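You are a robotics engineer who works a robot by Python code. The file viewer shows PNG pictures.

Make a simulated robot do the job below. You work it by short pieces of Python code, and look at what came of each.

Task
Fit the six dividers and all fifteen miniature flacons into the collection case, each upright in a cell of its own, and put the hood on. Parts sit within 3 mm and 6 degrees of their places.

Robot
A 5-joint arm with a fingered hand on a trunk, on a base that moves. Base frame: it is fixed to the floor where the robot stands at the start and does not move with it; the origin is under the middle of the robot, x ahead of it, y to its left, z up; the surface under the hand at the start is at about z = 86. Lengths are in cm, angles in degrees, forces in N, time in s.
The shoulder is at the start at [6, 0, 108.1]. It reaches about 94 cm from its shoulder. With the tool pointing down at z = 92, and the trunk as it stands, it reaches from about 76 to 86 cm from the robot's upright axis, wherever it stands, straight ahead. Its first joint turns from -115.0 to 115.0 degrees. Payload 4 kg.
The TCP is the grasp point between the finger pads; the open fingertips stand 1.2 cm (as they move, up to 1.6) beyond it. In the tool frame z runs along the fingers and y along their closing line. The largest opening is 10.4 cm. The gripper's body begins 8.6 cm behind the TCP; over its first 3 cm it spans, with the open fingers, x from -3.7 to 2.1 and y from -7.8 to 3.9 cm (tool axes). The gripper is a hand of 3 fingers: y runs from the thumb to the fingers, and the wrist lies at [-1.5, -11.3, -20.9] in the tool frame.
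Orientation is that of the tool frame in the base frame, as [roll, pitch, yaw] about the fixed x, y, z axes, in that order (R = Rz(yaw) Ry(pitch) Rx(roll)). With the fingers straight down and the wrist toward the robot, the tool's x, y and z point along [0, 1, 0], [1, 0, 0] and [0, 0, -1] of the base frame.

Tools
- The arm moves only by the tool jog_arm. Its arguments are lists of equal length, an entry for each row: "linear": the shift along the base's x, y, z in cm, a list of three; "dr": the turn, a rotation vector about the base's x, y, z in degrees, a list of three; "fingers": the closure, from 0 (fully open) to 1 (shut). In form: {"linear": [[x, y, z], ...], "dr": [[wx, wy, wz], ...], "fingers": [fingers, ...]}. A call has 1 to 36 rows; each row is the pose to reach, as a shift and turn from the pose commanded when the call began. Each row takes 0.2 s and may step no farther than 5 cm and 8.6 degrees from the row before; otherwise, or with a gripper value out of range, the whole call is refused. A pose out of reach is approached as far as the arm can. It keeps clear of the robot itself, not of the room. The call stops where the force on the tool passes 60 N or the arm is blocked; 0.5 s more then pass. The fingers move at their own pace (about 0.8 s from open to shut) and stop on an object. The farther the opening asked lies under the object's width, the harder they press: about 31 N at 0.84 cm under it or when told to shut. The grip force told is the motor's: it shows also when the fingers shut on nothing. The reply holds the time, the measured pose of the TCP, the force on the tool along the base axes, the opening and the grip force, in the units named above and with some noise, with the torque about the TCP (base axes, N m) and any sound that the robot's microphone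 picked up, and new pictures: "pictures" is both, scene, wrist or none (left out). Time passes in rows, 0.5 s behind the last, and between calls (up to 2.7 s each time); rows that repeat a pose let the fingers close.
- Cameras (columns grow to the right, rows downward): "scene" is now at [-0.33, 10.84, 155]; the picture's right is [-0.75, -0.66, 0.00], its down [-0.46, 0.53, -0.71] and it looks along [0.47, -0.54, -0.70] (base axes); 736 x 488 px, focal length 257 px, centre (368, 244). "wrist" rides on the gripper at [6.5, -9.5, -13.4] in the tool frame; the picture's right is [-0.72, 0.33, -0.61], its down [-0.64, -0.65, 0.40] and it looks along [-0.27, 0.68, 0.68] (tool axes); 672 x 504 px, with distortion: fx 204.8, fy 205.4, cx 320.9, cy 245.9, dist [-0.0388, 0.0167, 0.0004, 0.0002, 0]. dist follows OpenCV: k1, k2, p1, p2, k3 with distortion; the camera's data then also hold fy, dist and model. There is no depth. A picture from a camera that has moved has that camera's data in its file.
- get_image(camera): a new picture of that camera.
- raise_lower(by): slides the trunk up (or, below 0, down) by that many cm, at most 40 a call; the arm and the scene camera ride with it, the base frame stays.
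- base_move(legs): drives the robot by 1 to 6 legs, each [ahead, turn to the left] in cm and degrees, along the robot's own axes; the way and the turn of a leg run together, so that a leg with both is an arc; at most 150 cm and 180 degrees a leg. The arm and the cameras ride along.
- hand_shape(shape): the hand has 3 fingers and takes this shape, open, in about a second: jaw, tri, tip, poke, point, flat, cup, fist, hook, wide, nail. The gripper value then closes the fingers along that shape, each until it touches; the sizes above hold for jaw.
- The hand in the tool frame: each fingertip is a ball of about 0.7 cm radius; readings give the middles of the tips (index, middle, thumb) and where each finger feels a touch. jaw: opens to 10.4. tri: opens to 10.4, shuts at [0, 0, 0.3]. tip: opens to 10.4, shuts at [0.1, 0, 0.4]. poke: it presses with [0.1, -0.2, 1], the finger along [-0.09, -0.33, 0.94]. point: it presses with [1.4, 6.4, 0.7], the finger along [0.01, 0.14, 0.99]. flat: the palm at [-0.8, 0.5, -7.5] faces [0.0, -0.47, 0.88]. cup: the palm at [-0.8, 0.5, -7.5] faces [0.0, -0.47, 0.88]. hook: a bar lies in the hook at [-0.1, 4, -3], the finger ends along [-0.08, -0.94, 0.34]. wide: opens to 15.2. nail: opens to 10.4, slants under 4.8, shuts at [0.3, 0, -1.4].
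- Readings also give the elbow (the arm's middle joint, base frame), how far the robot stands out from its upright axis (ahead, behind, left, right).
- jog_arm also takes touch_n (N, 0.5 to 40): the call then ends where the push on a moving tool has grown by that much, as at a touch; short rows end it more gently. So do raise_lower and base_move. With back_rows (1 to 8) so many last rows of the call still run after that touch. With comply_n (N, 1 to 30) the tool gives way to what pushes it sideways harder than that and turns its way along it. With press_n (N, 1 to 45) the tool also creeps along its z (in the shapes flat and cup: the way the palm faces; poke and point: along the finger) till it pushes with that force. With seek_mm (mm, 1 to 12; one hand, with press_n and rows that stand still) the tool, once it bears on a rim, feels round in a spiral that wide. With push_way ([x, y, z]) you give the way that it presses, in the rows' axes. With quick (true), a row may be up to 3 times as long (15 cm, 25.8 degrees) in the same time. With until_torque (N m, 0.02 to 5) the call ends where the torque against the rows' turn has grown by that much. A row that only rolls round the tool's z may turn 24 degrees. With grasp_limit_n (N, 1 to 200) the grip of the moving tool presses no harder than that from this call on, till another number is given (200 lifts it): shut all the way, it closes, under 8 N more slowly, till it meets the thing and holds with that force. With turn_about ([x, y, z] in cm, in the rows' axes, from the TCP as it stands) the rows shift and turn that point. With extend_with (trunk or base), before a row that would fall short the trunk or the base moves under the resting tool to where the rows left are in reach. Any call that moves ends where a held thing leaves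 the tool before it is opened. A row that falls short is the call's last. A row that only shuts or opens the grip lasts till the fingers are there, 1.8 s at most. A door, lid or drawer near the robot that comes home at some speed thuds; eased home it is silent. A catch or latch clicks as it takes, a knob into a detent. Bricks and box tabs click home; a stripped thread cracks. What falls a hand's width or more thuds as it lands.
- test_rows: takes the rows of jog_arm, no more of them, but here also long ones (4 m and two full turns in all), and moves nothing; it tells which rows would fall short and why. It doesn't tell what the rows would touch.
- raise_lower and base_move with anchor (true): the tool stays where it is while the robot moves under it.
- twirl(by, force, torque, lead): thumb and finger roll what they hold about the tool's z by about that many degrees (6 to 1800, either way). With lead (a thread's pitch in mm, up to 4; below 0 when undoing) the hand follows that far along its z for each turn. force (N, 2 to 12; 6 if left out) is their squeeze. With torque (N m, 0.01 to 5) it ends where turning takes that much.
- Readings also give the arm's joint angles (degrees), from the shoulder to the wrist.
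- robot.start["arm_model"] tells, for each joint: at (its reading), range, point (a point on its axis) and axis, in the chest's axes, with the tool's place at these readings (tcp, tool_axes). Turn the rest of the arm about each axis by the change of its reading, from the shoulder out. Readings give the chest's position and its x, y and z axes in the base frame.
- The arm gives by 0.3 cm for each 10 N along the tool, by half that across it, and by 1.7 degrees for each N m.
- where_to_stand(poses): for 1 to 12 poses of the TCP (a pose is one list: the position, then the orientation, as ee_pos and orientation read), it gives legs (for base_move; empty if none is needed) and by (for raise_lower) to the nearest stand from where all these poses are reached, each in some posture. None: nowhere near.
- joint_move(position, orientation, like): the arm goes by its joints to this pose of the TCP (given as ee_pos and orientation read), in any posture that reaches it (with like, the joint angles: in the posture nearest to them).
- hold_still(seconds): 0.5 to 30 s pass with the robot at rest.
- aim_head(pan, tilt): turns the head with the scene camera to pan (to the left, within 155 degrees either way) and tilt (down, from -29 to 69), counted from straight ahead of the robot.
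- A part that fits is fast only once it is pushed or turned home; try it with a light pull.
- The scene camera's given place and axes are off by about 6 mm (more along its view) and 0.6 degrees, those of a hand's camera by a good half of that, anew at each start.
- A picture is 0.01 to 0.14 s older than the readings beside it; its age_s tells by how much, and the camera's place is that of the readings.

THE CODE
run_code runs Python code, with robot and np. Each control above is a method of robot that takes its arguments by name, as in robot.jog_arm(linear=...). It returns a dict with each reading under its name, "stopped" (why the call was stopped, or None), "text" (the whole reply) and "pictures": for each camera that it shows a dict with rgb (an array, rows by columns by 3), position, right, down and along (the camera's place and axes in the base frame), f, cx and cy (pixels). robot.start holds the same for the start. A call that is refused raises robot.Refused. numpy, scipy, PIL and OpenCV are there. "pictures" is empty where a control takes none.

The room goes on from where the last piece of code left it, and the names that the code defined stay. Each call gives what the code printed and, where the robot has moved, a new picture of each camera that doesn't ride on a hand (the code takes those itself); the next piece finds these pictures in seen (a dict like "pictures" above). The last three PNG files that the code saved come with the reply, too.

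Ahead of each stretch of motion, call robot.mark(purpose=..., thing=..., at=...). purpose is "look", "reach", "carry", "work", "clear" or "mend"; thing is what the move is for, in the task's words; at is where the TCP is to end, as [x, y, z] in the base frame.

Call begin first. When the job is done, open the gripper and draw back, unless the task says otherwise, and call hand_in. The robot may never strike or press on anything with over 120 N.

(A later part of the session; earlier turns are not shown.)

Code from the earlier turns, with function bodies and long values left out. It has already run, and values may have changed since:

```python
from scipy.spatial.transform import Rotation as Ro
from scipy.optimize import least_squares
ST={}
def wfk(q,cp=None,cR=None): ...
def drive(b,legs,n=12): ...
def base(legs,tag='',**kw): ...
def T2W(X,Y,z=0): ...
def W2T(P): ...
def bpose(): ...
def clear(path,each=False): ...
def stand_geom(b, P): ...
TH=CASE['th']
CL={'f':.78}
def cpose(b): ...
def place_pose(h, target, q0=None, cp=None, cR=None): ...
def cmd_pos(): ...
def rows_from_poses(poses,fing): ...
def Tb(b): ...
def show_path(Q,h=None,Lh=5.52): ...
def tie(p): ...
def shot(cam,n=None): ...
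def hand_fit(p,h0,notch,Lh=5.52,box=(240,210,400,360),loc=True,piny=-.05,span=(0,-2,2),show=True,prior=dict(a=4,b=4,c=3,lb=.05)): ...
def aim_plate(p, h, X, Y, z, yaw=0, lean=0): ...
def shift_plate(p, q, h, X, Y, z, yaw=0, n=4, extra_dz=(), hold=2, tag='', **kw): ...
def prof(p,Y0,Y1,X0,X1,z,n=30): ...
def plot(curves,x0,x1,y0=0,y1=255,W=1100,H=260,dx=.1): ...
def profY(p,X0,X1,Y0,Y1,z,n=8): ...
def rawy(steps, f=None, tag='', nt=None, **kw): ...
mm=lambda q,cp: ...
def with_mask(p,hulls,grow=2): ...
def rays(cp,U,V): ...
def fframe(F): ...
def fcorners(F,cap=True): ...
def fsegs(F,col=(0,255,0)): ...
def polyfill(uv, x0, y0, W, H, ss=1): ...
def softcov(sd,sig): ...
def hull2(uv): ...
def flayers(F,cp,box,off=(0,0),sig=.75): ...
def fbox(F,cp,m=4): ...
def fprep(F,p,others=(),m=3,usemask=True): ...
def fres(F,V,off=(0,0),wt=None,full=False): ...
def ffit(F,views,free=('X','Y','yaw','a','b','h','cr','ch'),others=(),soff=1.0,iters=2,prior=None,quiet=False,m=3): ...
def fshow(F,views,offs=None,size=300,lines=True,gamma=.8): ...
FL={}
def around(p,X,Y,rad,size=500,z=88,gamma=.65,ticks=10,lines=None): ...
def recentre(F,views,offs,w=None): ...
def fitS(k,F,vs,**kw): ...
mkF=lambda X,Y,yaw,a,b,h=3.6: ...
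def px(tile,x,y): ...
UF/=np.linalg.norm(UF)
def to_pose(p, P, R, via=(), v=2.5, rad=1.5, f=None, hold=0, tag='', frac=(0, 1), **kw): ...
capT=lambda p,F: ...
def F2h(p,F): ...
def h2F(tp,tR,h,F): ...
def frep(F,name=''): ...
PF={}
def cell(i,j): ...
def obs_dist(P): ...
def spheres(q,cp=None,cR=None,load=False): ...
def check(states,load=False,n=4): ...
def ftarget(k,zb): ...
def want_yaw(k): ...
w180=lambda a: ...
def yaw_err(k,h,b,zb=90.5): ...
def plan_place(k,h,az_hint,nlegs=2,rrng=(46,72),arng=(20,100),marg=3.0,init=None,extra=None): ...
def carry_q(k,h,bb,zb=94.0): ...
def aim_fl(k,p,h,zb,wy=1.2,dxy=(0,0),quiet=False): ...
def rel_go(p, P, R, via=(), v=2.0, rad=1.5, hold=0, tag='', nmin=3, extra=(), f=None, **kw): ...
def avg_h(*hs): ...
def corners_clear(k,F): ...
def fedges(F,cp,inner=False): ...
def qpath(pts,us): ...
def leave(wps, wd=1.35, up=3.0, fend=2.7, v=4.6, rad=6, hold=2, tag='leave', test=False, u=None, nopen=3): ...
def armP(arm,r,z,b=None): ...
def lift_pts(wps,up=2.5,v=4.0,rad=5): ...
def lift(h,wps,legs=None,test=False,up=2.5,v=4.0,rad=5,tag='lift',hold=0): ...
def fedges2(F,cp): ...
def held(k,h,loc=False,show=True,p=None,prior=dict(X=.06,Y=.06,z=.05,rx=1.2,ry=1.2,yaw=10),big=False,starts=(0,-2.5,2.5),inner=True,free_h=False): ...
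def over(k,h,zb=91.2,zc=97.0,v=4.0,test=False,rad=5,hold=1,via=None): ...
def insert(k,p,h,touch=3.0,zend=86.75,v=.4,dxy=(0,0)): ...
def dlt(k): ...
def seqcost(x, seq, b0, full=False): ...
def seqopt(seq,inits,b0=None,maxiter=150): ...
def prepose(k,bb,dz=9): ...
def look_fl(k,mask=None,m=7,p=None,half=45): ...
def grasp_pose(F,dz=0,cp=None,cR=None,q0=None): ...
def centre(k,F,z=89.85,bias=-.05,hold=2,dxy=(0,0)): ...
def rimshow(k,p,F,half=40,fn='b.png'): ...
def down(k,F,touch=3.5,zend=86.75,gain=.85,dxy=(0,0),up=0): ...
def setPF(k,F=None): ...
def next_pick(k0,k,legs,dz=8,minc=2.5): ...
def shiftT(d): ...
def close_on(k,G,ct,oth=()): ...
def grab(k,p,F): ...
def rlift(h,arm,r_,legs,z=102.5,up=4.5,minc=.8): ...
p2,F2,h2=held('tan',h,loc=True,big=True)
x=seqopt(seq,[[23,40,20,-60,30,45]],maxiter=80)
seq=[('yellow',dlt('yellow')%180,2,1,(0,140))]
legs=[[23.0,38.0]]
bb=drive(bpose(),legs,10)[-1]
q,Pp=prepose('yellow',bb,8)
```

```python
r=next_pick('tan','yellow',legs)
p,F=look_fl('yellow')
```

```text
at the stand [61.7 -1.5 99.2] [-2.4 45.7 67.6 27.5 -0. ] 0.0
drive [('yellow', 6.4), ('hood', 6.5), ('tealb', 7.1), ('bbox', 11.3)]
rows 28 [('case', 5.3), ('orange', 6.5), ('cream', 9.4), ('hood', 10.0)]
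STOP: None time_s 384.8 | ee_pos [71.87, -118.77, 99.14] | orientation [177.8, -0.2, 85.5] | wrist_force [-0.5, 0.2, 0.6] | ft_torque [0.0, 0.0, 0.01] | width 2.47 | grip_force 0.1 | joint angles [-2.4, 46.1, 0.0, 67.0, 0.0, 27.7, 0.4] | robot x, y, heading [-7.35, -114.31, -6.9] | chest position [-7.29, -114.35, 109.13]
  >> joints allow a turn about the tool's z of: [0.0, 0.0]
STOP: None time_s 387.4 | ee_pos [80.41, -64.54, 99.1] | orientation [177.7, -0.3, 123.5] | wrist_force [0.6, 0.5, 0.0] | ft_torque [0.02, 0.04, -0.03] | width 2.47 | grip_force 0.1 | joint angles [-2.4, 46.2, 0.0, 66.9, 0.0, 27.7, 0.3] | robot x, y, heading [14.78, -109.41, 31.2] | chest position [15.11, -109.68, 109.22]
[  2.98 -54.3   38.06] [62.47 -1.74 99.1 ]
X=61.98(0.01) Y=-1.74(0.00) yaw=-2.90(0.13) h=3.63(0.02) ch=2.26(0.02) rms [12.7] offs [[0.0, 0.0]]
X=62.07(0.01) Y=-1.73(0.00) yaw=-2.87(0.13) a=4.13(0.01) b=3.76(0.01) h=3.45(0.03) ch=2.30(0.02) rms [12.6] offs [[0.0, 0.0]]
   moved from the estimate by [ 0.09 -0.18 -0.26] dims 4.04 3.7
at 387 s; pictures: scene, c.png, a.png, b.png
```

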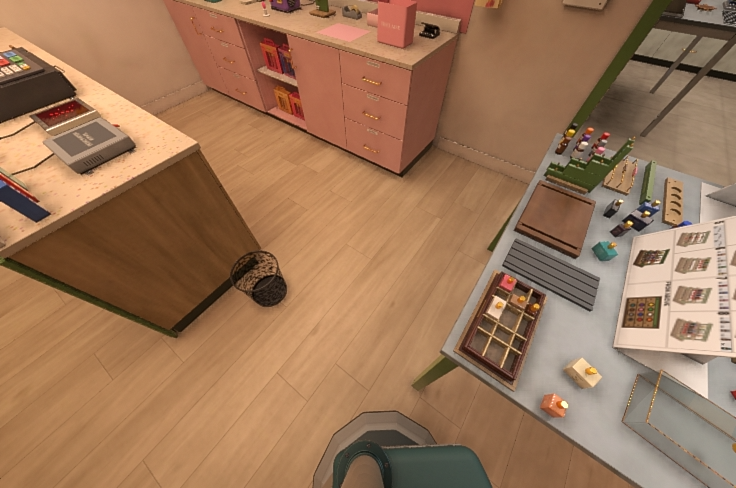

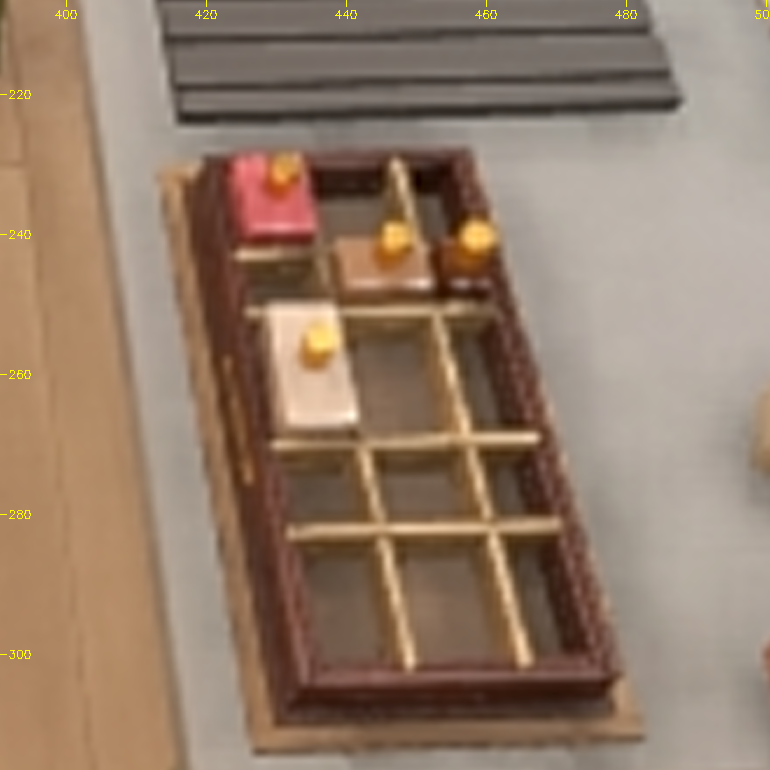

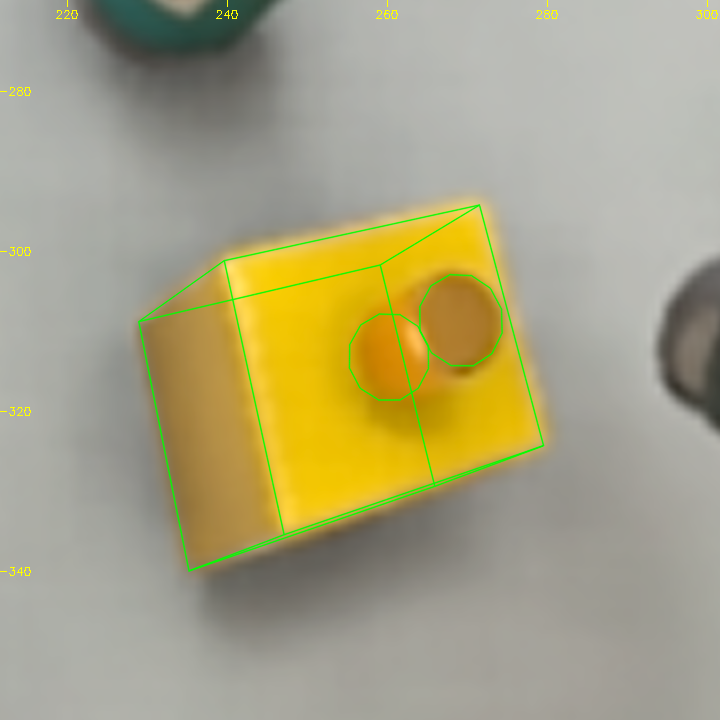

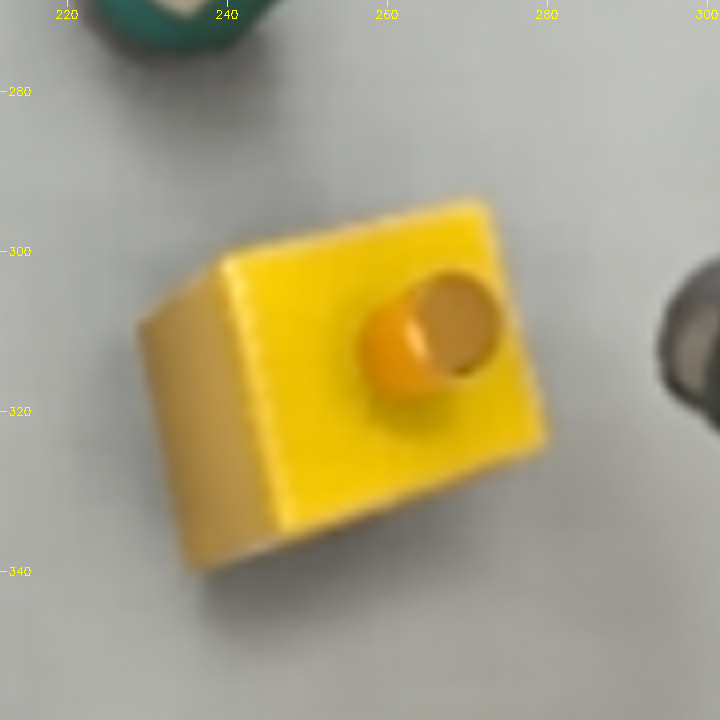

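```python
for k in FL:
    if k not in PF: FL[k]['h']=3.88; FL[k]['ch']=2.0
F=dict(F,h=3.85,ch=2.0)
hy=grab('yellow',p,F)
```

```text
STOP: None time_s 389.1 | ee_pos [79.56, -64.24, 91.28] | orientation [177.8, -0.2, 123.9] | wrist_force [0.2, -0.1, -0.6] | ft_torque [-0.01, 0.0, -0.02] | width 2.47 | grip_force 0.0 | joint angles [-2.9, 51.1, 0.0, 71.3, 0.0, 18.3, 0.3] | robot x, y, heading [14.78, -109.41, 31.2] | chest position [15.12, -109.67, 109.22]
  >> mean force: [-0.02, 0.08, 0.03]
  >> joints allow a turn about the tool's z of: [0.0, 0.0]
X=62.00(0.01) Y=-1.52(0.01) yaw=-0.94(0.24) rms [9.4] offs [[0.0, 0.0]]
cap top in tool [-0.28  0.23 -0.47]
STOP: None time_s 390.6 | ee_pos [79.63, -64.35, 91.33] | orientation [177.8, -0.2, 123.9] | wrist_force [-0.2, -0.3, -0.3] | ft_torque [0.0, -0.03, -0.01] | width 0.44 | grip_force 5.7 | joint angles [-2.8, 51.3, 0.0, 71.1, 0.0, 18.4, 0.3] | robot x, y, heading [14.78, -109.41, 31.2] | chest position [15.11, -109.68, 109.22]
  >> mean force: [0.17, 0.05, 0.09]
  >> touch: [[0.28, 0.51, 0.42], [-0.53, 0.49, 0.44], [0.04, -0.61, 0.32]]
  >> joints allow a turn about the tool's z of: [0.0, 0.0]
[[0.62, 1.03, 0.41], [-1.04, 0.82, 0.4], [-0.03, -1.25, 0.27]]
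X=61.77(0.01) Y=-1.80(0.00) yaw=-1.89(0.01) rms [10.2] offs [[0.0, 0.0]]
cap top in tool [-0.21  0.03 -0.65]
at 391 s; pictures: scene, b.png, a.png
```

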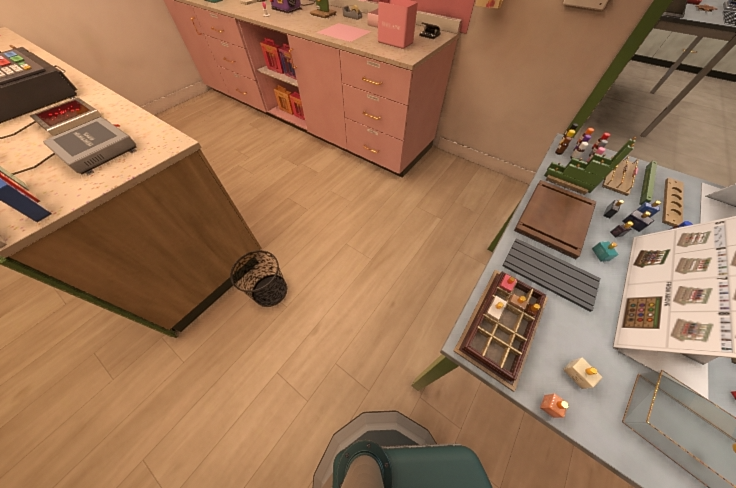

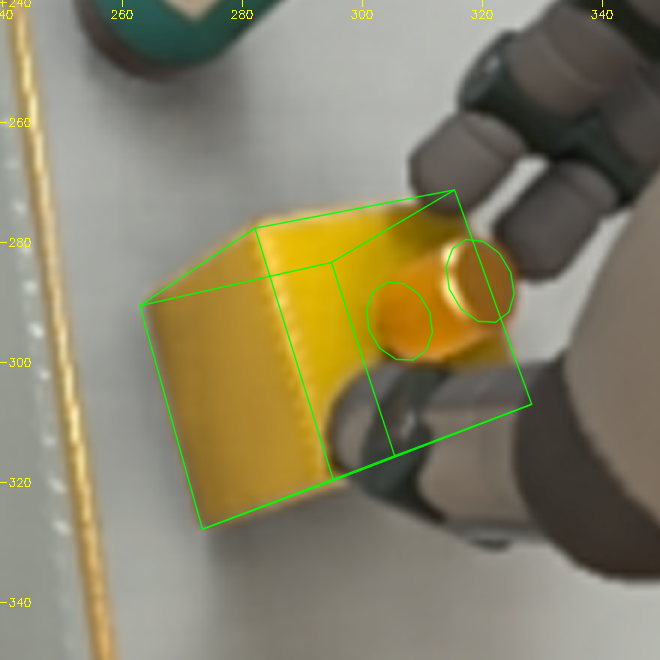

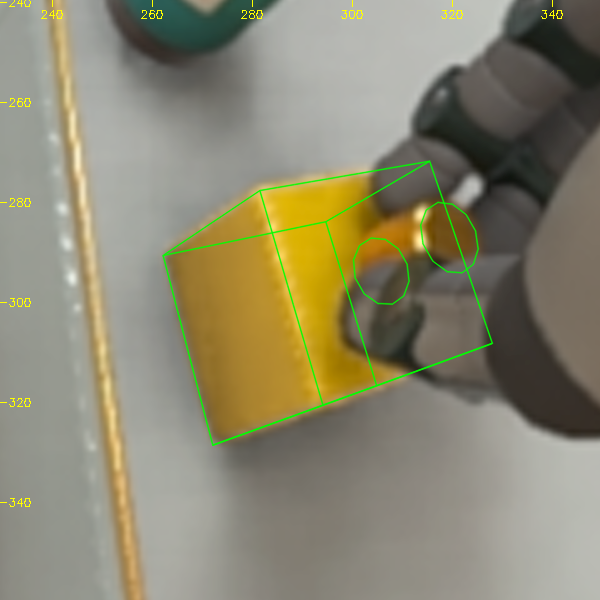

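```python
robot.mark(purpose='carry',thing='yellow flacon',at=(ftarget('yellow',86.9)+[0,0,5.3]).round(1).tolist())
legs,bb=plan_place('yellow',hy,133,2,rrng=(46,72),arng=(20,103),init=[[41.7,-38],[5.5,35]])
for arm,r_ in [(5,60),(25,54),(45,50),(60,50)]:
    lift(hy,[armP(arm,r_,103.5)],legs,up=5.5,test=True)
```

```text
legs [[0.93, -36.54], [41.02, 27.97]] end [ 43.  -43.1  29.5] az 132.6 r 69.0 arm 103.1 yaw err -0.01 ik 0.00 {'legR': 8.7, 'table': 3.0}
  arm as it is: [('bbox', 3.5), ('hood', 4.6), ('lpink', 5.7), ('tealb', 6.1)] ends at [109.    0.1  91.2]
rows 10 [('hood', 0.6), ('tealb', 1.9), ('knob', 7.1), ('lpink', 8.0)] end [ 50.5  -8.5 103.5] [ -5.   21.2 100.7  18.9   0.2]
  drive [('bbox', 0.9), ('hood', 5.1), ('knob', 9.8), ('tealb', 14.3)] ends [ 96.8  -4.9 103.5]
rows 14 [('hood', 0.4), ('knob', 1.1), ('tealb', 1.9), ('sheetA', 7.8)] end [ 30.8  -1.8 103.5] [-25.   12.2 113.5  15.1   0.2]
  drive [('bbox', 1.1), ('knob', 3.8), ('hood', 4.9), ('lpink', 6.3)] ends [ 78.3   4.7 103.5]
rows 19 [('hood', 0.4), ('knob', 0.4), ('tealb', 1.9), ('cream', 5.5)] end [ 12.2  -0.8 103.5] [-45.    6.2 121.2  13.3   0.2]
  drive [('tealb', 4.9), ('hood', 4.9), ('cream', 6.4), ('knob', 7.2)] ends [ 60.1   8.4 103.5]
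rows 22 [('knob', 0.2), ('hood', 0.4), ('tealb', 1.9), ('case', 4.7)] end [ -0.8  -1.3 103.5] [-60.    6.2 121.2  13.3   0.2]
  drive [('sheetfoot', 1.1), ('knob', 2.9), ('sheetA', 3.6), ('hood', 4.9)] ends [ 47.1   9.8 103.5]
at 391 s; pictures: none, as the robot has not moved
```

```python
lift(hy,[armP(42,51,104)],legs,up=8,test=True)
r=lift(hy,[armP(42,51,104)],legs,up=8,hold=2)
p,F,h=held('yellow',hy,prior=dict(X=.1,Y=.1,z=.05,rx=1.5,ry=1.5,yaw=10),starts=(0,-4,4),free_h=True); print(r['fingertips'])
legs,bb=plan_place('yellow',h,133,2,rrng=(46,72),arng=(20,103),init=[[41.7,-38],[5.5,35]])
```

```text
rows 18 [('hood', 1.1), ('tealb', 1.9), ('knob', 2.4), ('cream', 6.5)] end [ 15.   -0.1 104. ] [-42.    7.3 119.   14.5   0.2]
  drive [('tealb', 5.4), ('hood', 5.4), ('cream', 6.8), ('knob', 6.8)] ends [ 62.9   8.7 104. ]
rows 18 [('hood', 1.1), ('tealb', 1.9), ('knob', 2.4), ('cream', 6.5)] end [ 15.   -0.1 104. ] [-42.    7.3 119.   14.5   0.2]
  drive [('tealb', 5.4), ('hood', 5.4), ('cream', 6.8), ('knob', 6.8)] ends [ 62.9   8.7 104. ]
STOP: None time_s 394.8 | ee_pos [33.44, -57.32, 104.24] | orientation [177.6, -0.1, 163.1] | wrist_force [0.4, 0.1, -1.5] | ft_torque [-0.01, 0.01, 0.01] | width 0.39 | grip_force 7.7 | joint angles [-41.9, 7.0, 0.0, 119.0, 0.0, 14.6, 0.1] | robot x, y, heading [14.75, -109.42, 31.2] | chest position [15.09, -109.68, 109.22]
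  >> mean force: [-0.24, -0.1, -0.97]
  >> touch: [[0.44, 0.61, 0.4], [-0.64, 0.43, 0.41], [0.12, -0.68, 0.27]]
  >> joints allow a turn about the tool's z of: [0.0, 0.0]
yellow 89/119 cap 15.15 -0.18 bottom [15.03 -0.3  98.89] yaw 37.4 tilt X 1.3 Y 1.3
   in hand: cap [-0.21  0.08 -0.79] axis [ 1.12 -3.87] yaw 132.6 h 3.97 [np.float64(37.4), np.float64(37.4), np.float64(36.8)]
[[0.62, 1.02, 0.56], [-1.09, 0.76, 0.42], [-0.01, -1.09, 0.24]]
legs [[0.74, -32.0], [38.47, 21.8]] end [ 40.2 -42.9  27.9] az 131.0 r 67.0 arm 103.1 yaw err -0.01 ik 0.00 {'legR': 8.8, 'table': 3.0}
  arm as it is: [('tealb', 5.6), ('hood', 5.6), ('knob', 6.7), ('cream', 7.0)] ends at [ 61.7   8.3 104.2]
at 395 s; pictures: scene, a.png
```

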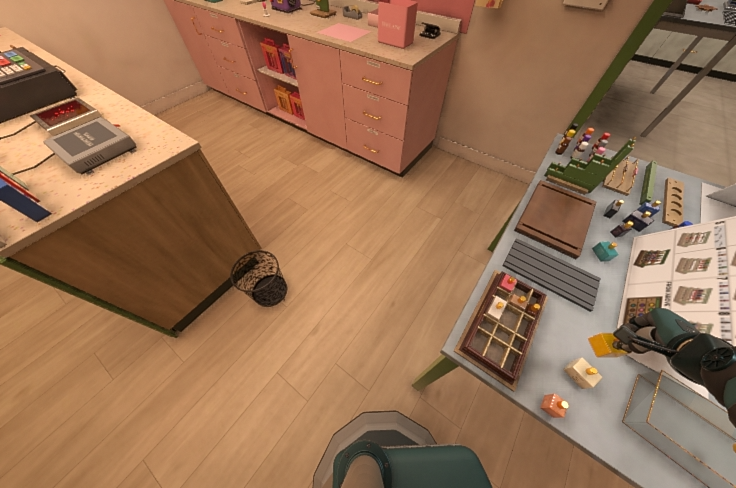

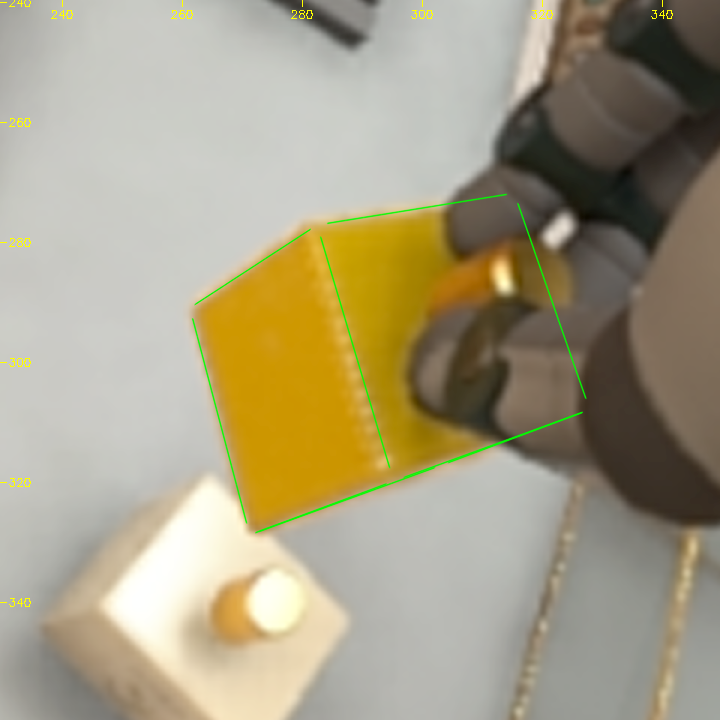

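```python
FL['yellow']['h']=3.95; hy=h
for init in ([[22,-48],[22,42]],[[35,-40],[8,32]]):
    legs,bb=plan_place('yellow',h,131,2,rrng=(46,72),arng=(20,104),marg=4.8,init=init)
b=bpose()
def f(x):
    bb=drive(b,[[x[0],x[1]],[x[0],x[2]]],10)[-1]; g=stand_geom(bb,ftarget('yellow',90)); return [g[0]-TH-131.0,g[1]-70.5,g[2]-103.5]
x=least_squares(f,[22,-45,40]).x; lg=[[x[0],x[1]],[x[0],x[2]]]; pa=drive(b,lg,10); print(np.round(lg,1),Tb(pa[-1]),clear(pa,True),yaw_err('yellow',h,pa[-1])[0],check([(ST['q'],x_) for x_ in pa],True))
```

```text
legs [[0.69, -36.68], [39.58, 25.49]] end [ 41.7 -44.5  26.9] az 131.0 r 69.3 arm 104.1 yaw err -0.01 ik 0.00 {'legR': 8.8, 'table': 4.8}
  arm as it is: [('hood', 5.6), ('tealb', 5.6), ('knob', 7.0), ('cream', 7.0)] ends at [ 64.    6.3 104.2]
legs [[0.69, -36.68], [39.58, 25.49]] end [ 41.7 -44.5  26.9] az 131.0 r 69.3 arm 104.1 yaw err -0.01 ik 0.00 {'legR': 8.8, 'table': 4.8}
  arm as it is: [('hood', 5.6), ('tealb', 5.6), ('knob', 7.0), ('cream', 7.0)] ends at [ 64.    6.3 104.2]
[[ 20.7 -45.5]
 [ 20.7  34.9]] [ 42.45 -45.43  27.5 ] {'legR': 7.3, 'legL': 109.4, 'legRR': 43.9, 'basket': 71.4, 'foot': 28.6, 'cab': 166.3, 'tier': 20.5, 'table': 5.6} -0.020828487942878837 [('knob', 3.8), ('hood', 5.6), ('tealb', 5.6), ('bbox', 6.1)]
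at 395 s; pictures: none, as the robot has not moved
```

```python
r=base(legs,'to case yellow'); print(Tb(bpose()))
p,F,h=held('yellow',hy,starts=(0,-3,3)); er=yaw_err('yellow',h,bpose()); print(er,W2T(ST['p']))
over('yellow',h,zb=90.3,zc=97.5,via=[T2W(44,-4,104),T2W(22,-3,103.5)],rad=8,v=4.5,test=True)
```

```text
STOP: None time_s 399.5 | ee_pos [82.86, -56.74, 104.26] | orientation [177.6, 0.0, 151.7] | wrist_force [0.0, -0.2, -0.4] | ft_torque [-0.03, -0.04, -0.02] | width 0.41 | grip_force 8.1 | joint angles [-41.9, 7.0, 0.0, 119.0, 0.0, 14.6, 0.1] | robot x, y, heading [54.84, -104.5, 19.6] | chest position [54.46, -104.38, 109.28]
  >> touch: [[0.41, 0.59, 0.37], [-0.7, 0.37, 0.39], [0.07, -0.56, 0.32]]
[ 41.43 -44.37  26.74]
yellow 77/118 cap 64.16 6.20 bottom [63.98  6.11 99.02] yaw 25.9 tilt X 2.1 Y 1.0
   in hand: cap [-0.25  0.09 -0.76] axis [ 1.49 -4.04] yaw 132.7 h 3.95 [np.float64(25.9), np.float64(25.9), np.float64(24.6)]
(np.float64(0.3403178825539612), array([-104.48,   40.52,   83.74,   14.67,   -2.26]), np.float64(7.552762482032879e-14)) [ 63.98   6.3  104.26]
rows 23 [('knob', 3.6), ('hood', 5.0), ('tealb', 5.7), ('cream', 6.1)]
[[ 63.2   5.9 104.2]
 [ 61.6   5.1 104.2]
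 [ 59.2   3.8 104.2]
 [ 56.    2.2 104.2]
 [ 52.    0.1 104.1]
 [ 47.9  -1.8 104. ]
 [ 43.6  -3.  104. ]
 [ 39.1  -3.6 103.9]
 [ 34.6  -3.6 103.8]
 [ 30.1  -3.4 103.7]
 [ 25.7  -2.9 103.6]
 [ 21.3  -1.8 103.5]
 [ 17.1  -0.1 103.3]
 [ 13.2   2.  103.2]
 [  9.4   4.2 103. ]
 [  6.1   6.1 102.9]
 [  3.3   7.6 102.2]
 [  1.3   8.8 100.8]
 [  0.4   9.3  98.9]
 [  0.3   9.4  97.3]
 [  0.3   9.4  96.2]
 [  0.3   9.4  95.6]
 [  0.3   9.4  95.5]]
at 399 s; pictures: scene, a.png
```

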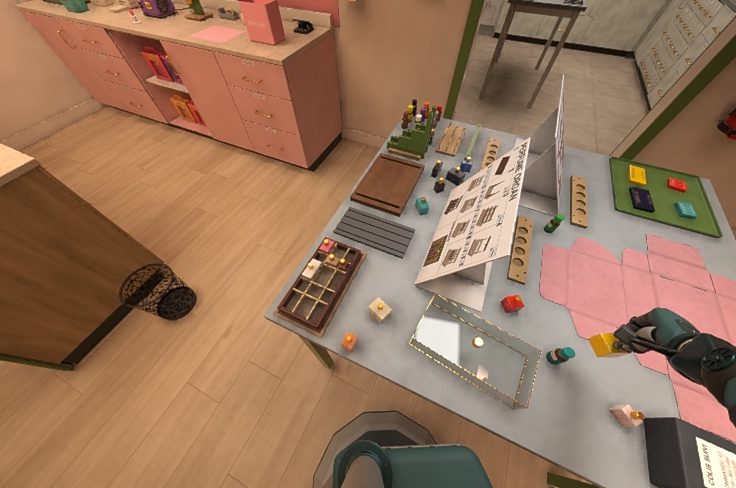

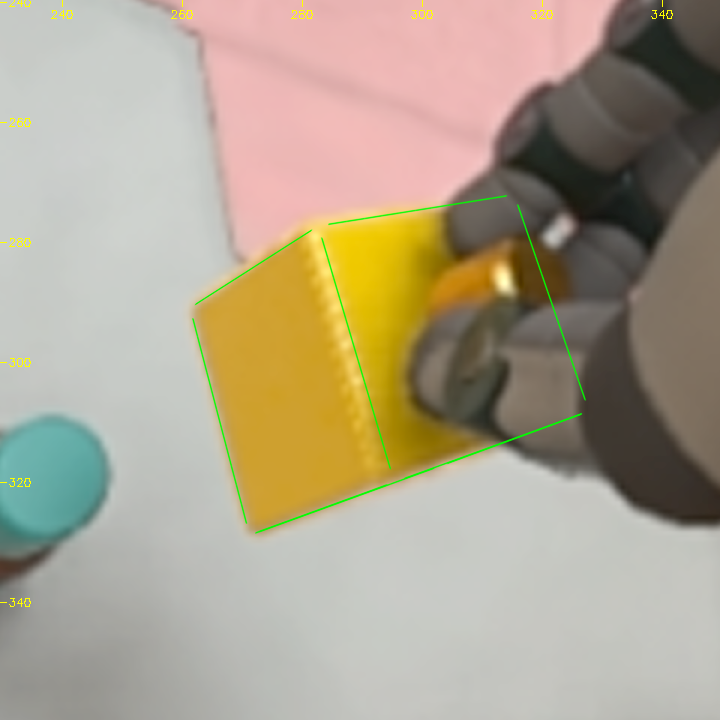

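```python
def level_h(h,w=.5):
    # pull the fitted tilt part of the way back to how it was picked up, about the cap
    ax=-h[1][:,2]; t=np.array(UF)/np.linalg.norm(UF); rvv=np.cross(ax,t)*w; M=Ro.from_rotvec(rvv).as_matrix(); c=h[0]+h[1]@[0,0,2.0]
    return (c+M@(h[0]-c),M@h[1])
hy=level_h(h,.6)
r=over('yellow',hy,zb=90.35,zc=97.5,via=[T2W(44,-2,104.2),T2W(22,-1,103.5)],rad=8,v=4.5,hold=3)
p,F,h=held('yellow',hy,loc=True,big=True); corners_clear('yellow',F); print('cmd',W2T(cmd_pos()),'meas',W2T(ST['p']),'pic',W2T(p['tp'])); rimshow('yellow',p,F,40)
```

```text
rows 23 [('knob', 3.5), ('hood', 5.1), ('tealb', 5.7), ('cream', 6.2)]
STOP: None time_s 403.5 | ee_pos [22.17, -47.33, 101.84] | orientation [177.0, 0.4, -146.2] | wrist_force [0.2, 0.1, -0.8] | ft_torque [-0.01, 0.01, -0.01] | width 0.46 | grip_force 8.2 | joint angles [-103.4, 32.6, 0.0, 86.1, 0.0, 21.3, -0.6] | robot x, y, heading [54.84, -104.5, 19.7] | chest position [54.44, -104.36, 109.28]
  >> touch: [[0.44, 0.57, 0.46], [-0.63, 0.47, 0.33], [0.09, -0.62, 0.3]]
  >> out of reach, approached as far as the arm can: row 18 (row 18: the arm would meet the robot's body; short by 2.4 cm and 1.0 degrees)
  >> joints allow a turn about the tool's z of: [0.0, 0.0]
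loc: shift [-0.11 -0.1   0.26] rot [-0.03 -0.04 -0.1 ] score 245 [(31, 0.15), (77, 0.06), (0, 0), (223, 0.32)]
yellow 81/115 cap 2.65 8.35 bottom [ 2.8   8.49 96.7 ] yaw 90.2 tilt X -1.7 Y -1.6
   in hand: cap [ 0.01 -0.03 -0.79] axis [-1.87 -2.83] yaw 130.5 h 3.95 [np.float64(91.4), np.float64(90.2), np.float64(91.4)]
   room -X 2.56 +X -2.25 -Y -0.90 +Y 1.21
cmd [  2.6    8.37 101.74] meas [  2.6    8.44 101.84] pic [  2.68   8.49 101.61]
at 403 s; pictures: scene, a.png, b.png
```

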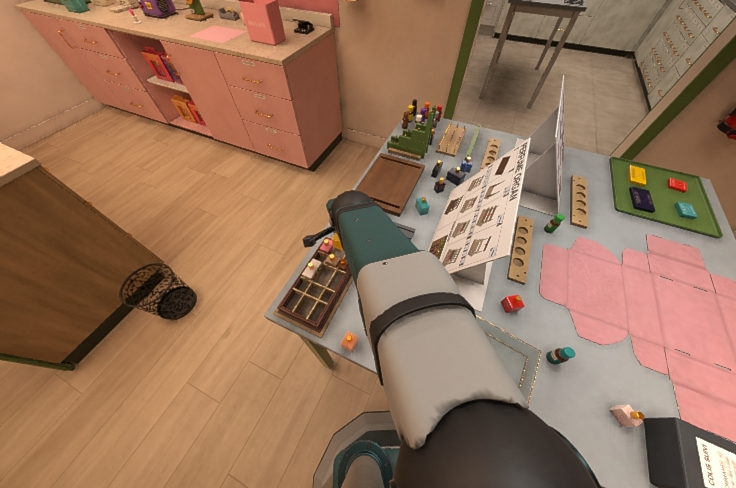

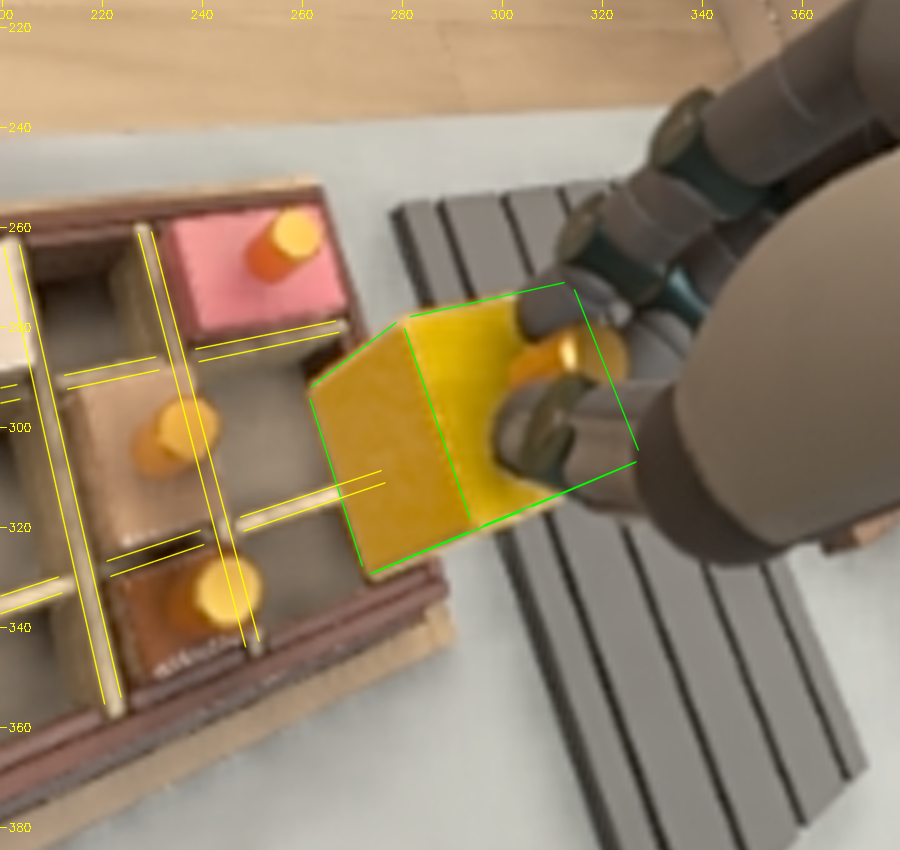

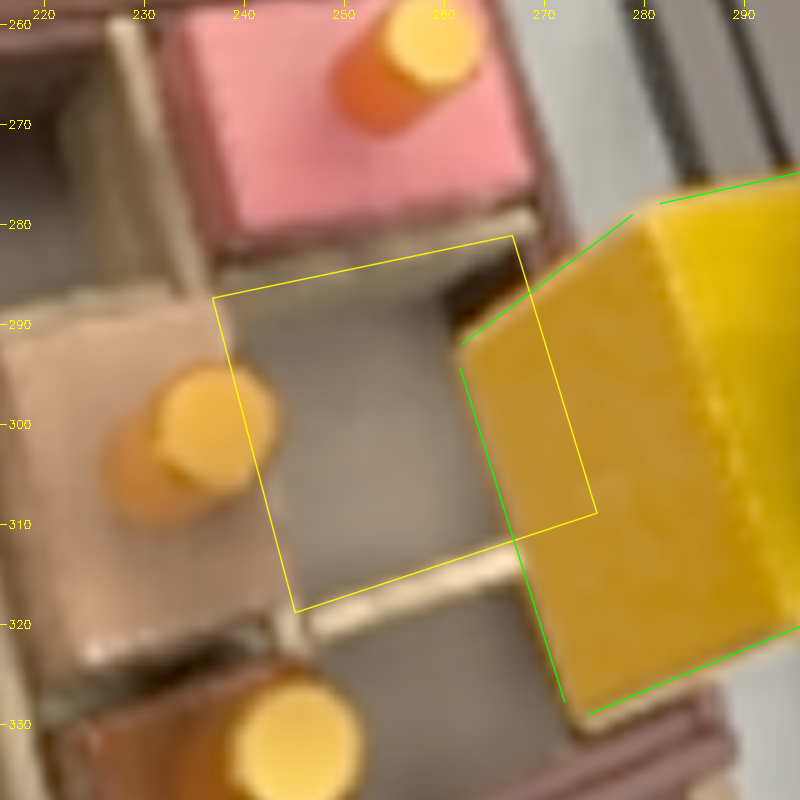

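```python
def testq(qs):
    po=[wfk(q) for q in qs]; t=robot.test_rows(**rows_from_poses(po,CL['f']))['text']; return t
for zb in (90.3,86.8):
    P,R,q,yw,e=place_pose(hy,ftarget('yellow',zb),ST['q']); print(q.round(1))
    for a in (104,102,100,98,96,94):
        q2=q.copy(); q2[0]=-a; qm=ST['q'].copy(); qm[0]=-min(a,103)
        print(zb,a,testq([qm,q2])[:150].replace('\n',' '))
```

```text
[-104.3   41.1   82.7   16.2   -0.9]
90.3 104 would fall short: row 2 (row 2: the arm would meet the robot's body; short by 4.1 cm and 1.0 degrees; the last pose is in reach with the trunk moved b
90.3 102 every row is in reach fingertips at the last pose, as now bent (base frame): [[21.2, -44.1, 95.1], [22.8, -43.3, 95.1], [22.9, -45.4, 95.1]]
90.3 100 every row is in reach fingertips at the last pose, as now bent (base frame): [[23.2, -42.7, 95.1], [24.9, -42.0, 95.1], [24.9, -44.2, 95.1]]
90.3 98 every row is in reach fingertips at the last pose, as now bent (base frame): [[25.3, -41.5, 95.1], [27.0, -40.8, 95.1], [27.0, -43.0, 95.1]]
90.3 96 every row is in reach fingertips at the last pose, as now bent (base frame): [[27.5, -40.3, 95.1], [29.2, -39.7, 95.1], [29.1, -41.9, 95.1]]
90.3 94 every row is in reach fingertips at the last pose, as now bent (base frame): [[29.7, -39.2, 95.1], [31.4, -38.6, 95.1], [31.2, -40.8, 95.1]]
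[-104.3   44.2   83.5   12.3   -0.9]
86.8 104 would fall short: row 2 (row 2: the arm would meet the robot's body; short by 6.3 cm and 0.0 degrees; another posture of the arm reaches the last pose
86.8 102 every row is in reach fingertips at the last pose, as now bent (base frame): [[21.2, -44.1, 91.6], [22.8, -43.3, 91.6], [22.9, -45.4, 91.6]]
86.8 100 every row is in reach fingertips at the last pose, as now bent (base frame): [[23.2, -42.7, 91.6], [24.9, -42.0, 91.6], [24.9, -44.2, 91.6]]
86.8 98 every row is in reach fingertips at the last pose, as now bent (base frame): [[25.3, -41.5, 91.6], [27.0, -40.8, 91.6], [27.0, -43.0, 91.6]]
86.8 96 every row is in reach fingertips at the last pose, as now bent (base frame): [[27.5, -40.3, 91.6], [29.2, -39.7, 91.6], [29.1, -41.9, 91.6]]
86.8 94 every row is in reach fingertips at the last pose, as now bent (base frame): [[29.7, -39.2, 91.6], [31.4, -38.6, 91.6], [31.2, -40.8, 91.6]]
at 403 s; pictures: scene
```

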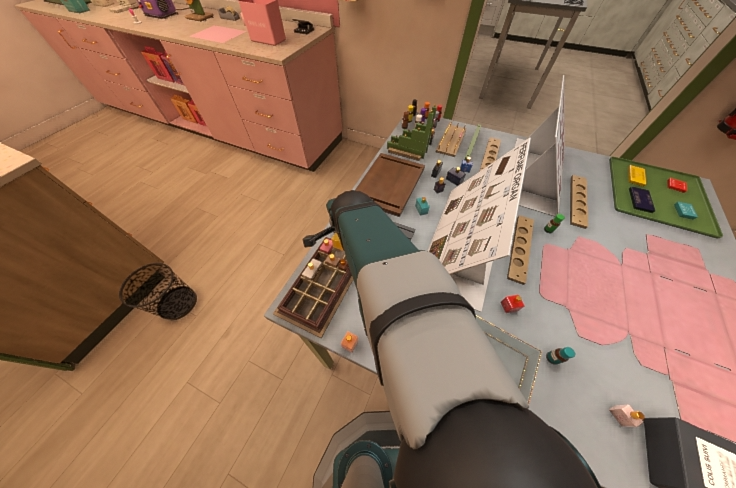

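```python
hy=avg_h(hy,h)
legs,bb=plan_place('yellow',hy,130.5,1,rrng=(46,72),arng=(20,100),marg=3.5,init=[[0,3.5]])
```

```text
legs [[1.46, 5.08]] end [ 42.7 -43.6  31.8] az 132.2 r 68.9 arm 100.3 yaw err -0.11 ik 0.00 {'table': 3.1}
  arm as it is: [('case', 3.4), ('cream', 14.7), ('orange', 19.9), ('sheetA', 21.1)] ends at [ -0.7   5.5 101.8]
at 403 s; pictures: none, as the robot has not moved
```

```python
legs=[[0.0,4.2]]; pa=drive(bpose(),legs,6); print(clear(pa,True)['table'],stand_geom(pa[-1],ftarget('yellow',90)))
r=base(legs,'turn'); print(Tb(bpose()),W2T(ST['p']))
p,F,h=held('yellow',hy,loc=True,big=True); print(yaw_err('yellow',h,bpose()))
```

```text
4.0 (np.float64(124.17580092976748), np.float64(68.6494070906541), np.float64(100.025980859311))
STOP: None time_s 404.7 | ee_pos [18.09, -49.84, 101.84] | orientation [176.9, 0.4, -142.0] | wrist_force [-0.2, 0.5, -1.0] | ft_torque [-0.02, 0.02, -0.01] | width 0.46 | grip_force 8.3 | joint angles [-103.4, 32.5, 0.0, 86.1, 0.0, 21.3, -0.6] | robot x, y, heading [54.59, -104.35, 24.5] | chest position [54.46, -104.36, 109.28]
  >> touch: [[0.4, 0.71, 0.42], [-0.62, 0.48, 0.3], [0.15, -0.6, 0.26]]
[ 41.42 -44.35  30.98] [ -1.15   5.47 101.84]
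loc: shift [-0.2  -0.04  0.14] rot [ 0.02 -0.02 -0.01] score 234 [(8, 0.09), (89, 0.08), (0, 0), (247, 0.33)]
yellow 78/119 cap -1.21 5.42 bottom [-1.06  5.59 96.65] yaw 94.2 tilt X -1.7 Y -1.9
   in hand: cap [-0.02 -0.02 -0.73] axis [-2.17 -2.84] yaw 130.6 h 3.95 [np.float64(94.2), np.float64(93.8), np.float64(93.4)]
(np.float64(-2.377595144078498), array([-99.89,  40.24,  83.87,  16.  ,   3.38]), np.float64(4.1163292715918085e-14))
at 405 s; pictures: scene, a.png
```

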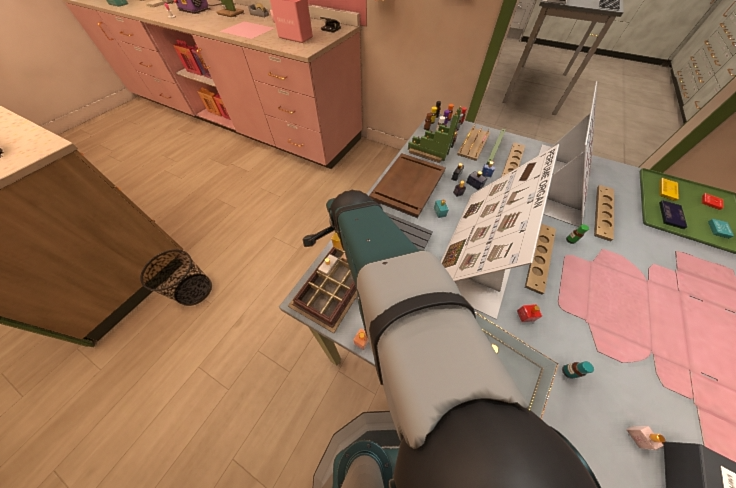

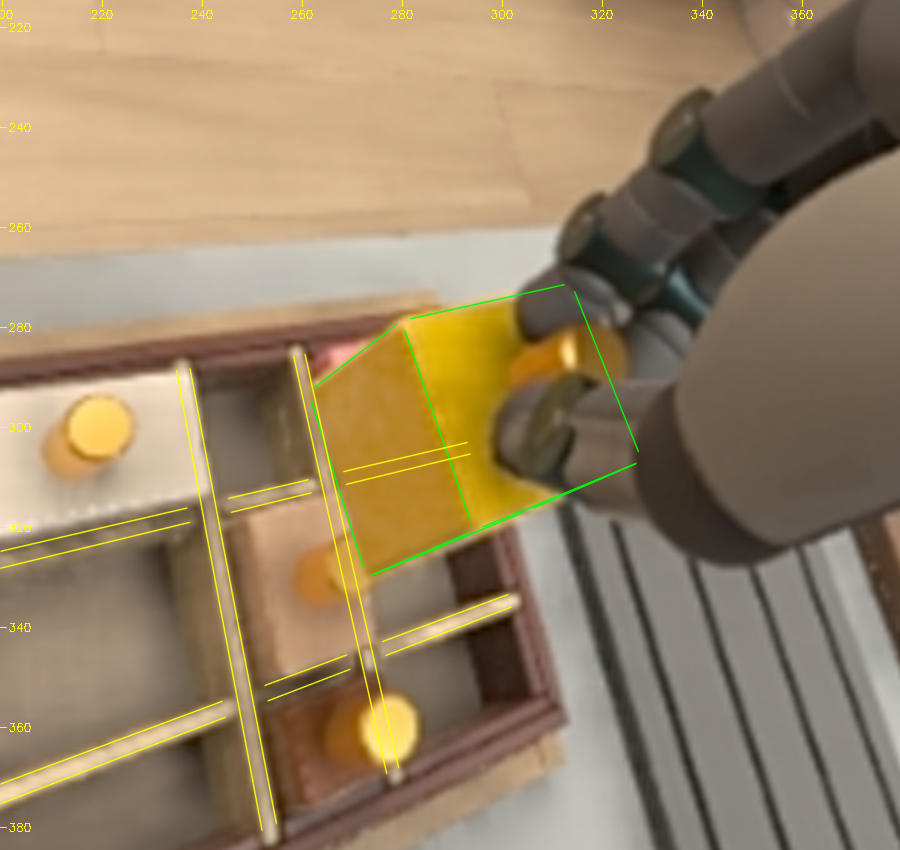

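```python
hy=level_h(h,.6)
P,R=aim_fl('yellow',p,hy,90.3)
r=rel_go(p,P,R,via=[P+[0,0,5.2]],v=1.6,rad=2.0,hold=3,tag='hover yellow')
p,F,h=held('yellow',hy,loc=True,big=True); corners_clear('yellow',F); print('cmd',W2T(cmd_pos()),'meas',W2T(ST['p']),'pic',W2T(p['tp'])); rimshow('yellow',p,F,40)
```

```text
aim [ 0.43  9.54 95.37] [-100.    40.6   83.6   16.3    0.7] left: yaw -0.2 tilt [-0.3 -0.3]
STOP: None time_s 407.7 | ee_pos [19.98, -45.87, 95.39] | orientation [177.1, -0.3, -146.2] | wrist_force [-0.1, -0.5, -1.1] | ft_torque [0.0, 0.01, 0.03] | width 0.33 | grip_force 7.5 | joint angles [-100.0, 40.6, 0.0, 83.5, 0.0, 15.9, 0.5] | robot x, y, heading [54.59, -104.35, 24.5] | chest position [54.45, -104.36, 109.28]
  >> mean force: [-0.01, 0.04, -1.06]
  >> touch: [[0.4, 0.64, 0.44], [-0.58, 0.39, 0.33], [0.09, -0.63, 0.38]]
  >> joints allow a turn about the tool's z of: [0.0, 0.0]
loc: shift [-0.11  0.2  -0.05] rot [-0.03  0.02 -0.03] score 194 [(67, 0.12), (68, 0.09), (0, 0), (211, 0.6)]
yellow 85/108 cap 0.32 9.69 bottom [ 0.38  9.89 90.11] yaw 89.5 tilt X -0.8 Y -2.3
   in hand: cap [-0.06 -0.11 -0.73] axis [-2.37 -1.6 ] yaw 131.0 h 3.95 [np.float64(90.0), np.float64(89.5), np.float64(90.0)]
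   room -X 0.13 +X 0.15 -Y 0.48 +Y -0.19
cmd [ 0.34  9.5  95.53] meas [ 0.25  9.63 95.39] pic [ 0.27  9.52 95.38]
at 408 s; pictures: scene, a.png, b.png
```

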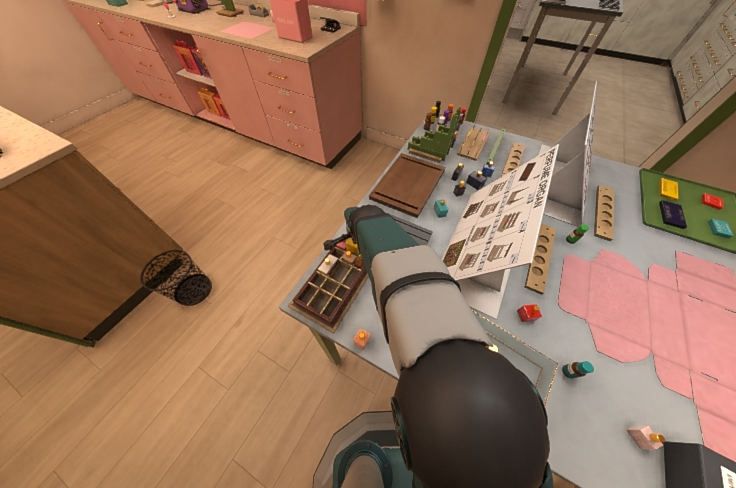

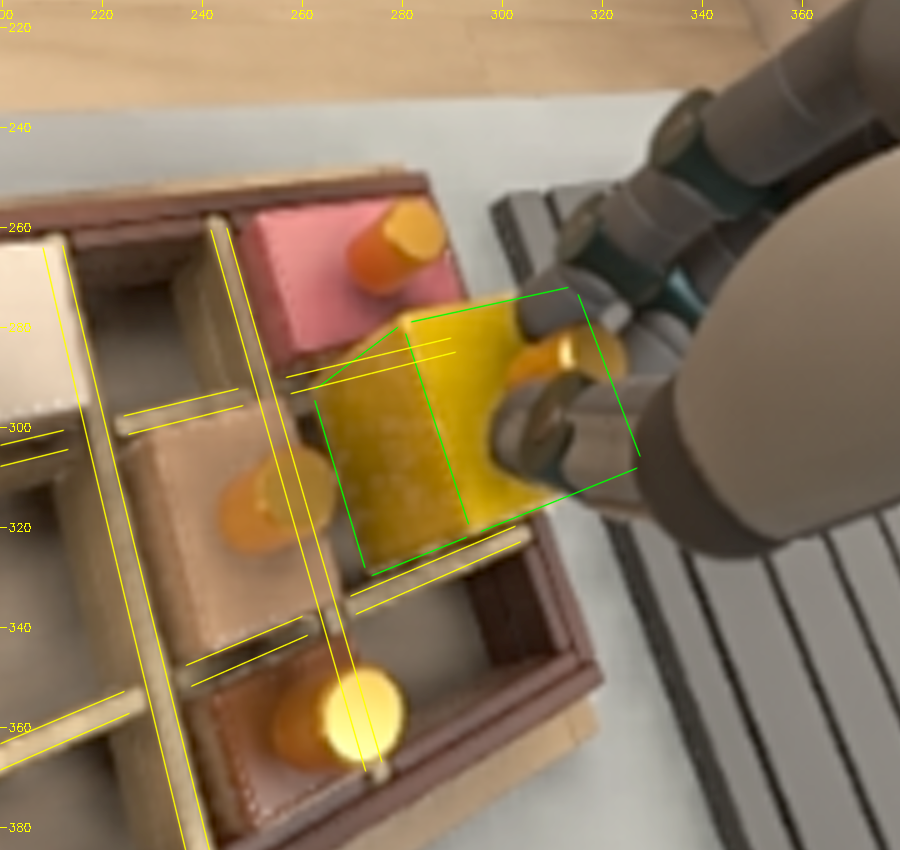

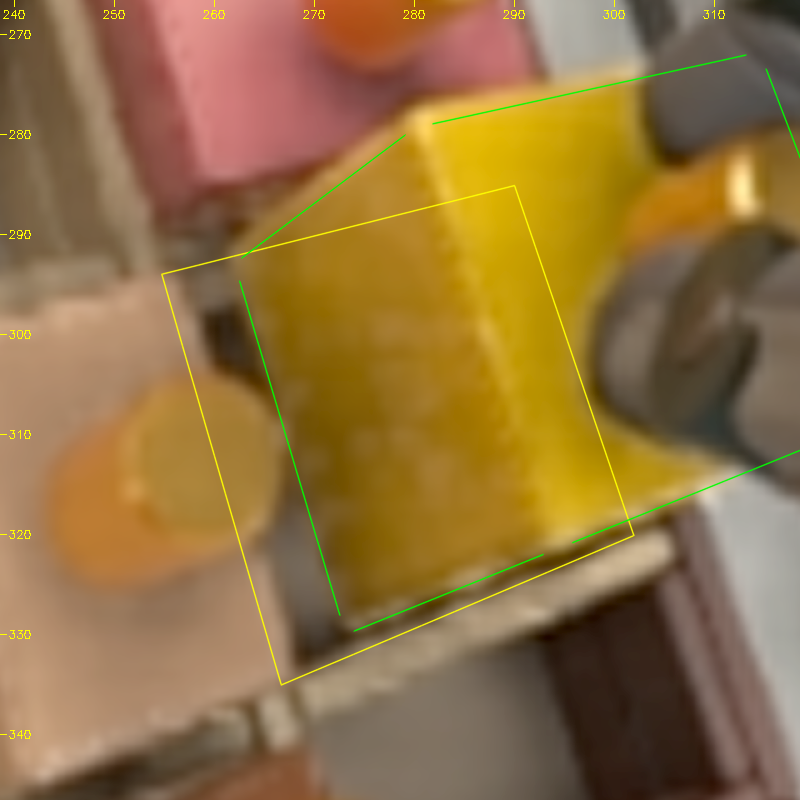

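```python
r=centre('yellow',F,z=89.9,bias=0,dxy=(.04,.03))
p,F,h=held('yellow',hy,loc=True,big=True); corners_clear('yellow',F); print('cmd',W2T(cmd_pos()),'meas',W2T(ST['p']),'pic',W2T(p['tp'])); rimshow('yellow',p,F,40)
```

```text
shift [ 0.06 -0.28 -0.21]
STOP: None time_s 408.6 | ee_pos [20.07, -46.12, 95.36] | orientation [177.2, -0.5, -146.1] | wrist_force [0.1, -0.8, -1.0] | ft_torque [-0.04, 0.03, -0.02] | width 0.33 | grip_force 7.9 | joint angles [-100.2, 40.3, 0.0, 84.3, 0.0, 15.5, 0.6] | robot x, y, heading [54.59, -104.35, 24.5] | chest position [54.45, -104.37, 109.28]
  >> mean force: [0.02, 0.6, -0.97]
  >> touch: [[0.41, 0.54, 0.45], [-0.57, 0.48, 0.3], [0.07, -0.57, 0.42]]
  >> joints allow a turn about the tool's z of: [0.0, 0.0]
loc: shift [-0.04  0.   -0.01] rot [-0.05  0.02  0.01] score 223 [(68, 0.16), (69, 0.08), (0, 0), (218, 0.48)]
yellow 63/112 cap 0.35 9.29 bottom [ 0.4   9.23 90.07] yaw 89.0 tilt X -0.6 Y 0.7
   in hand: cap [-0.04 -0.09 -0.79] axis [-0.38 -3.72] yaw 131.8 h 3.95 [np.float64(90.3), np.float64(89.0), np.float64(89.8)]
   room -X 0.13 +X 0.12 -Y -0.19 +Y 0.44
cmd [ 0.41  9.22 95.32] meas [ 0.37  9.4  95.36] pic [ 0.25  9.38 95.26]
at 409 s; pictures: scene, a.png, b.png
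```

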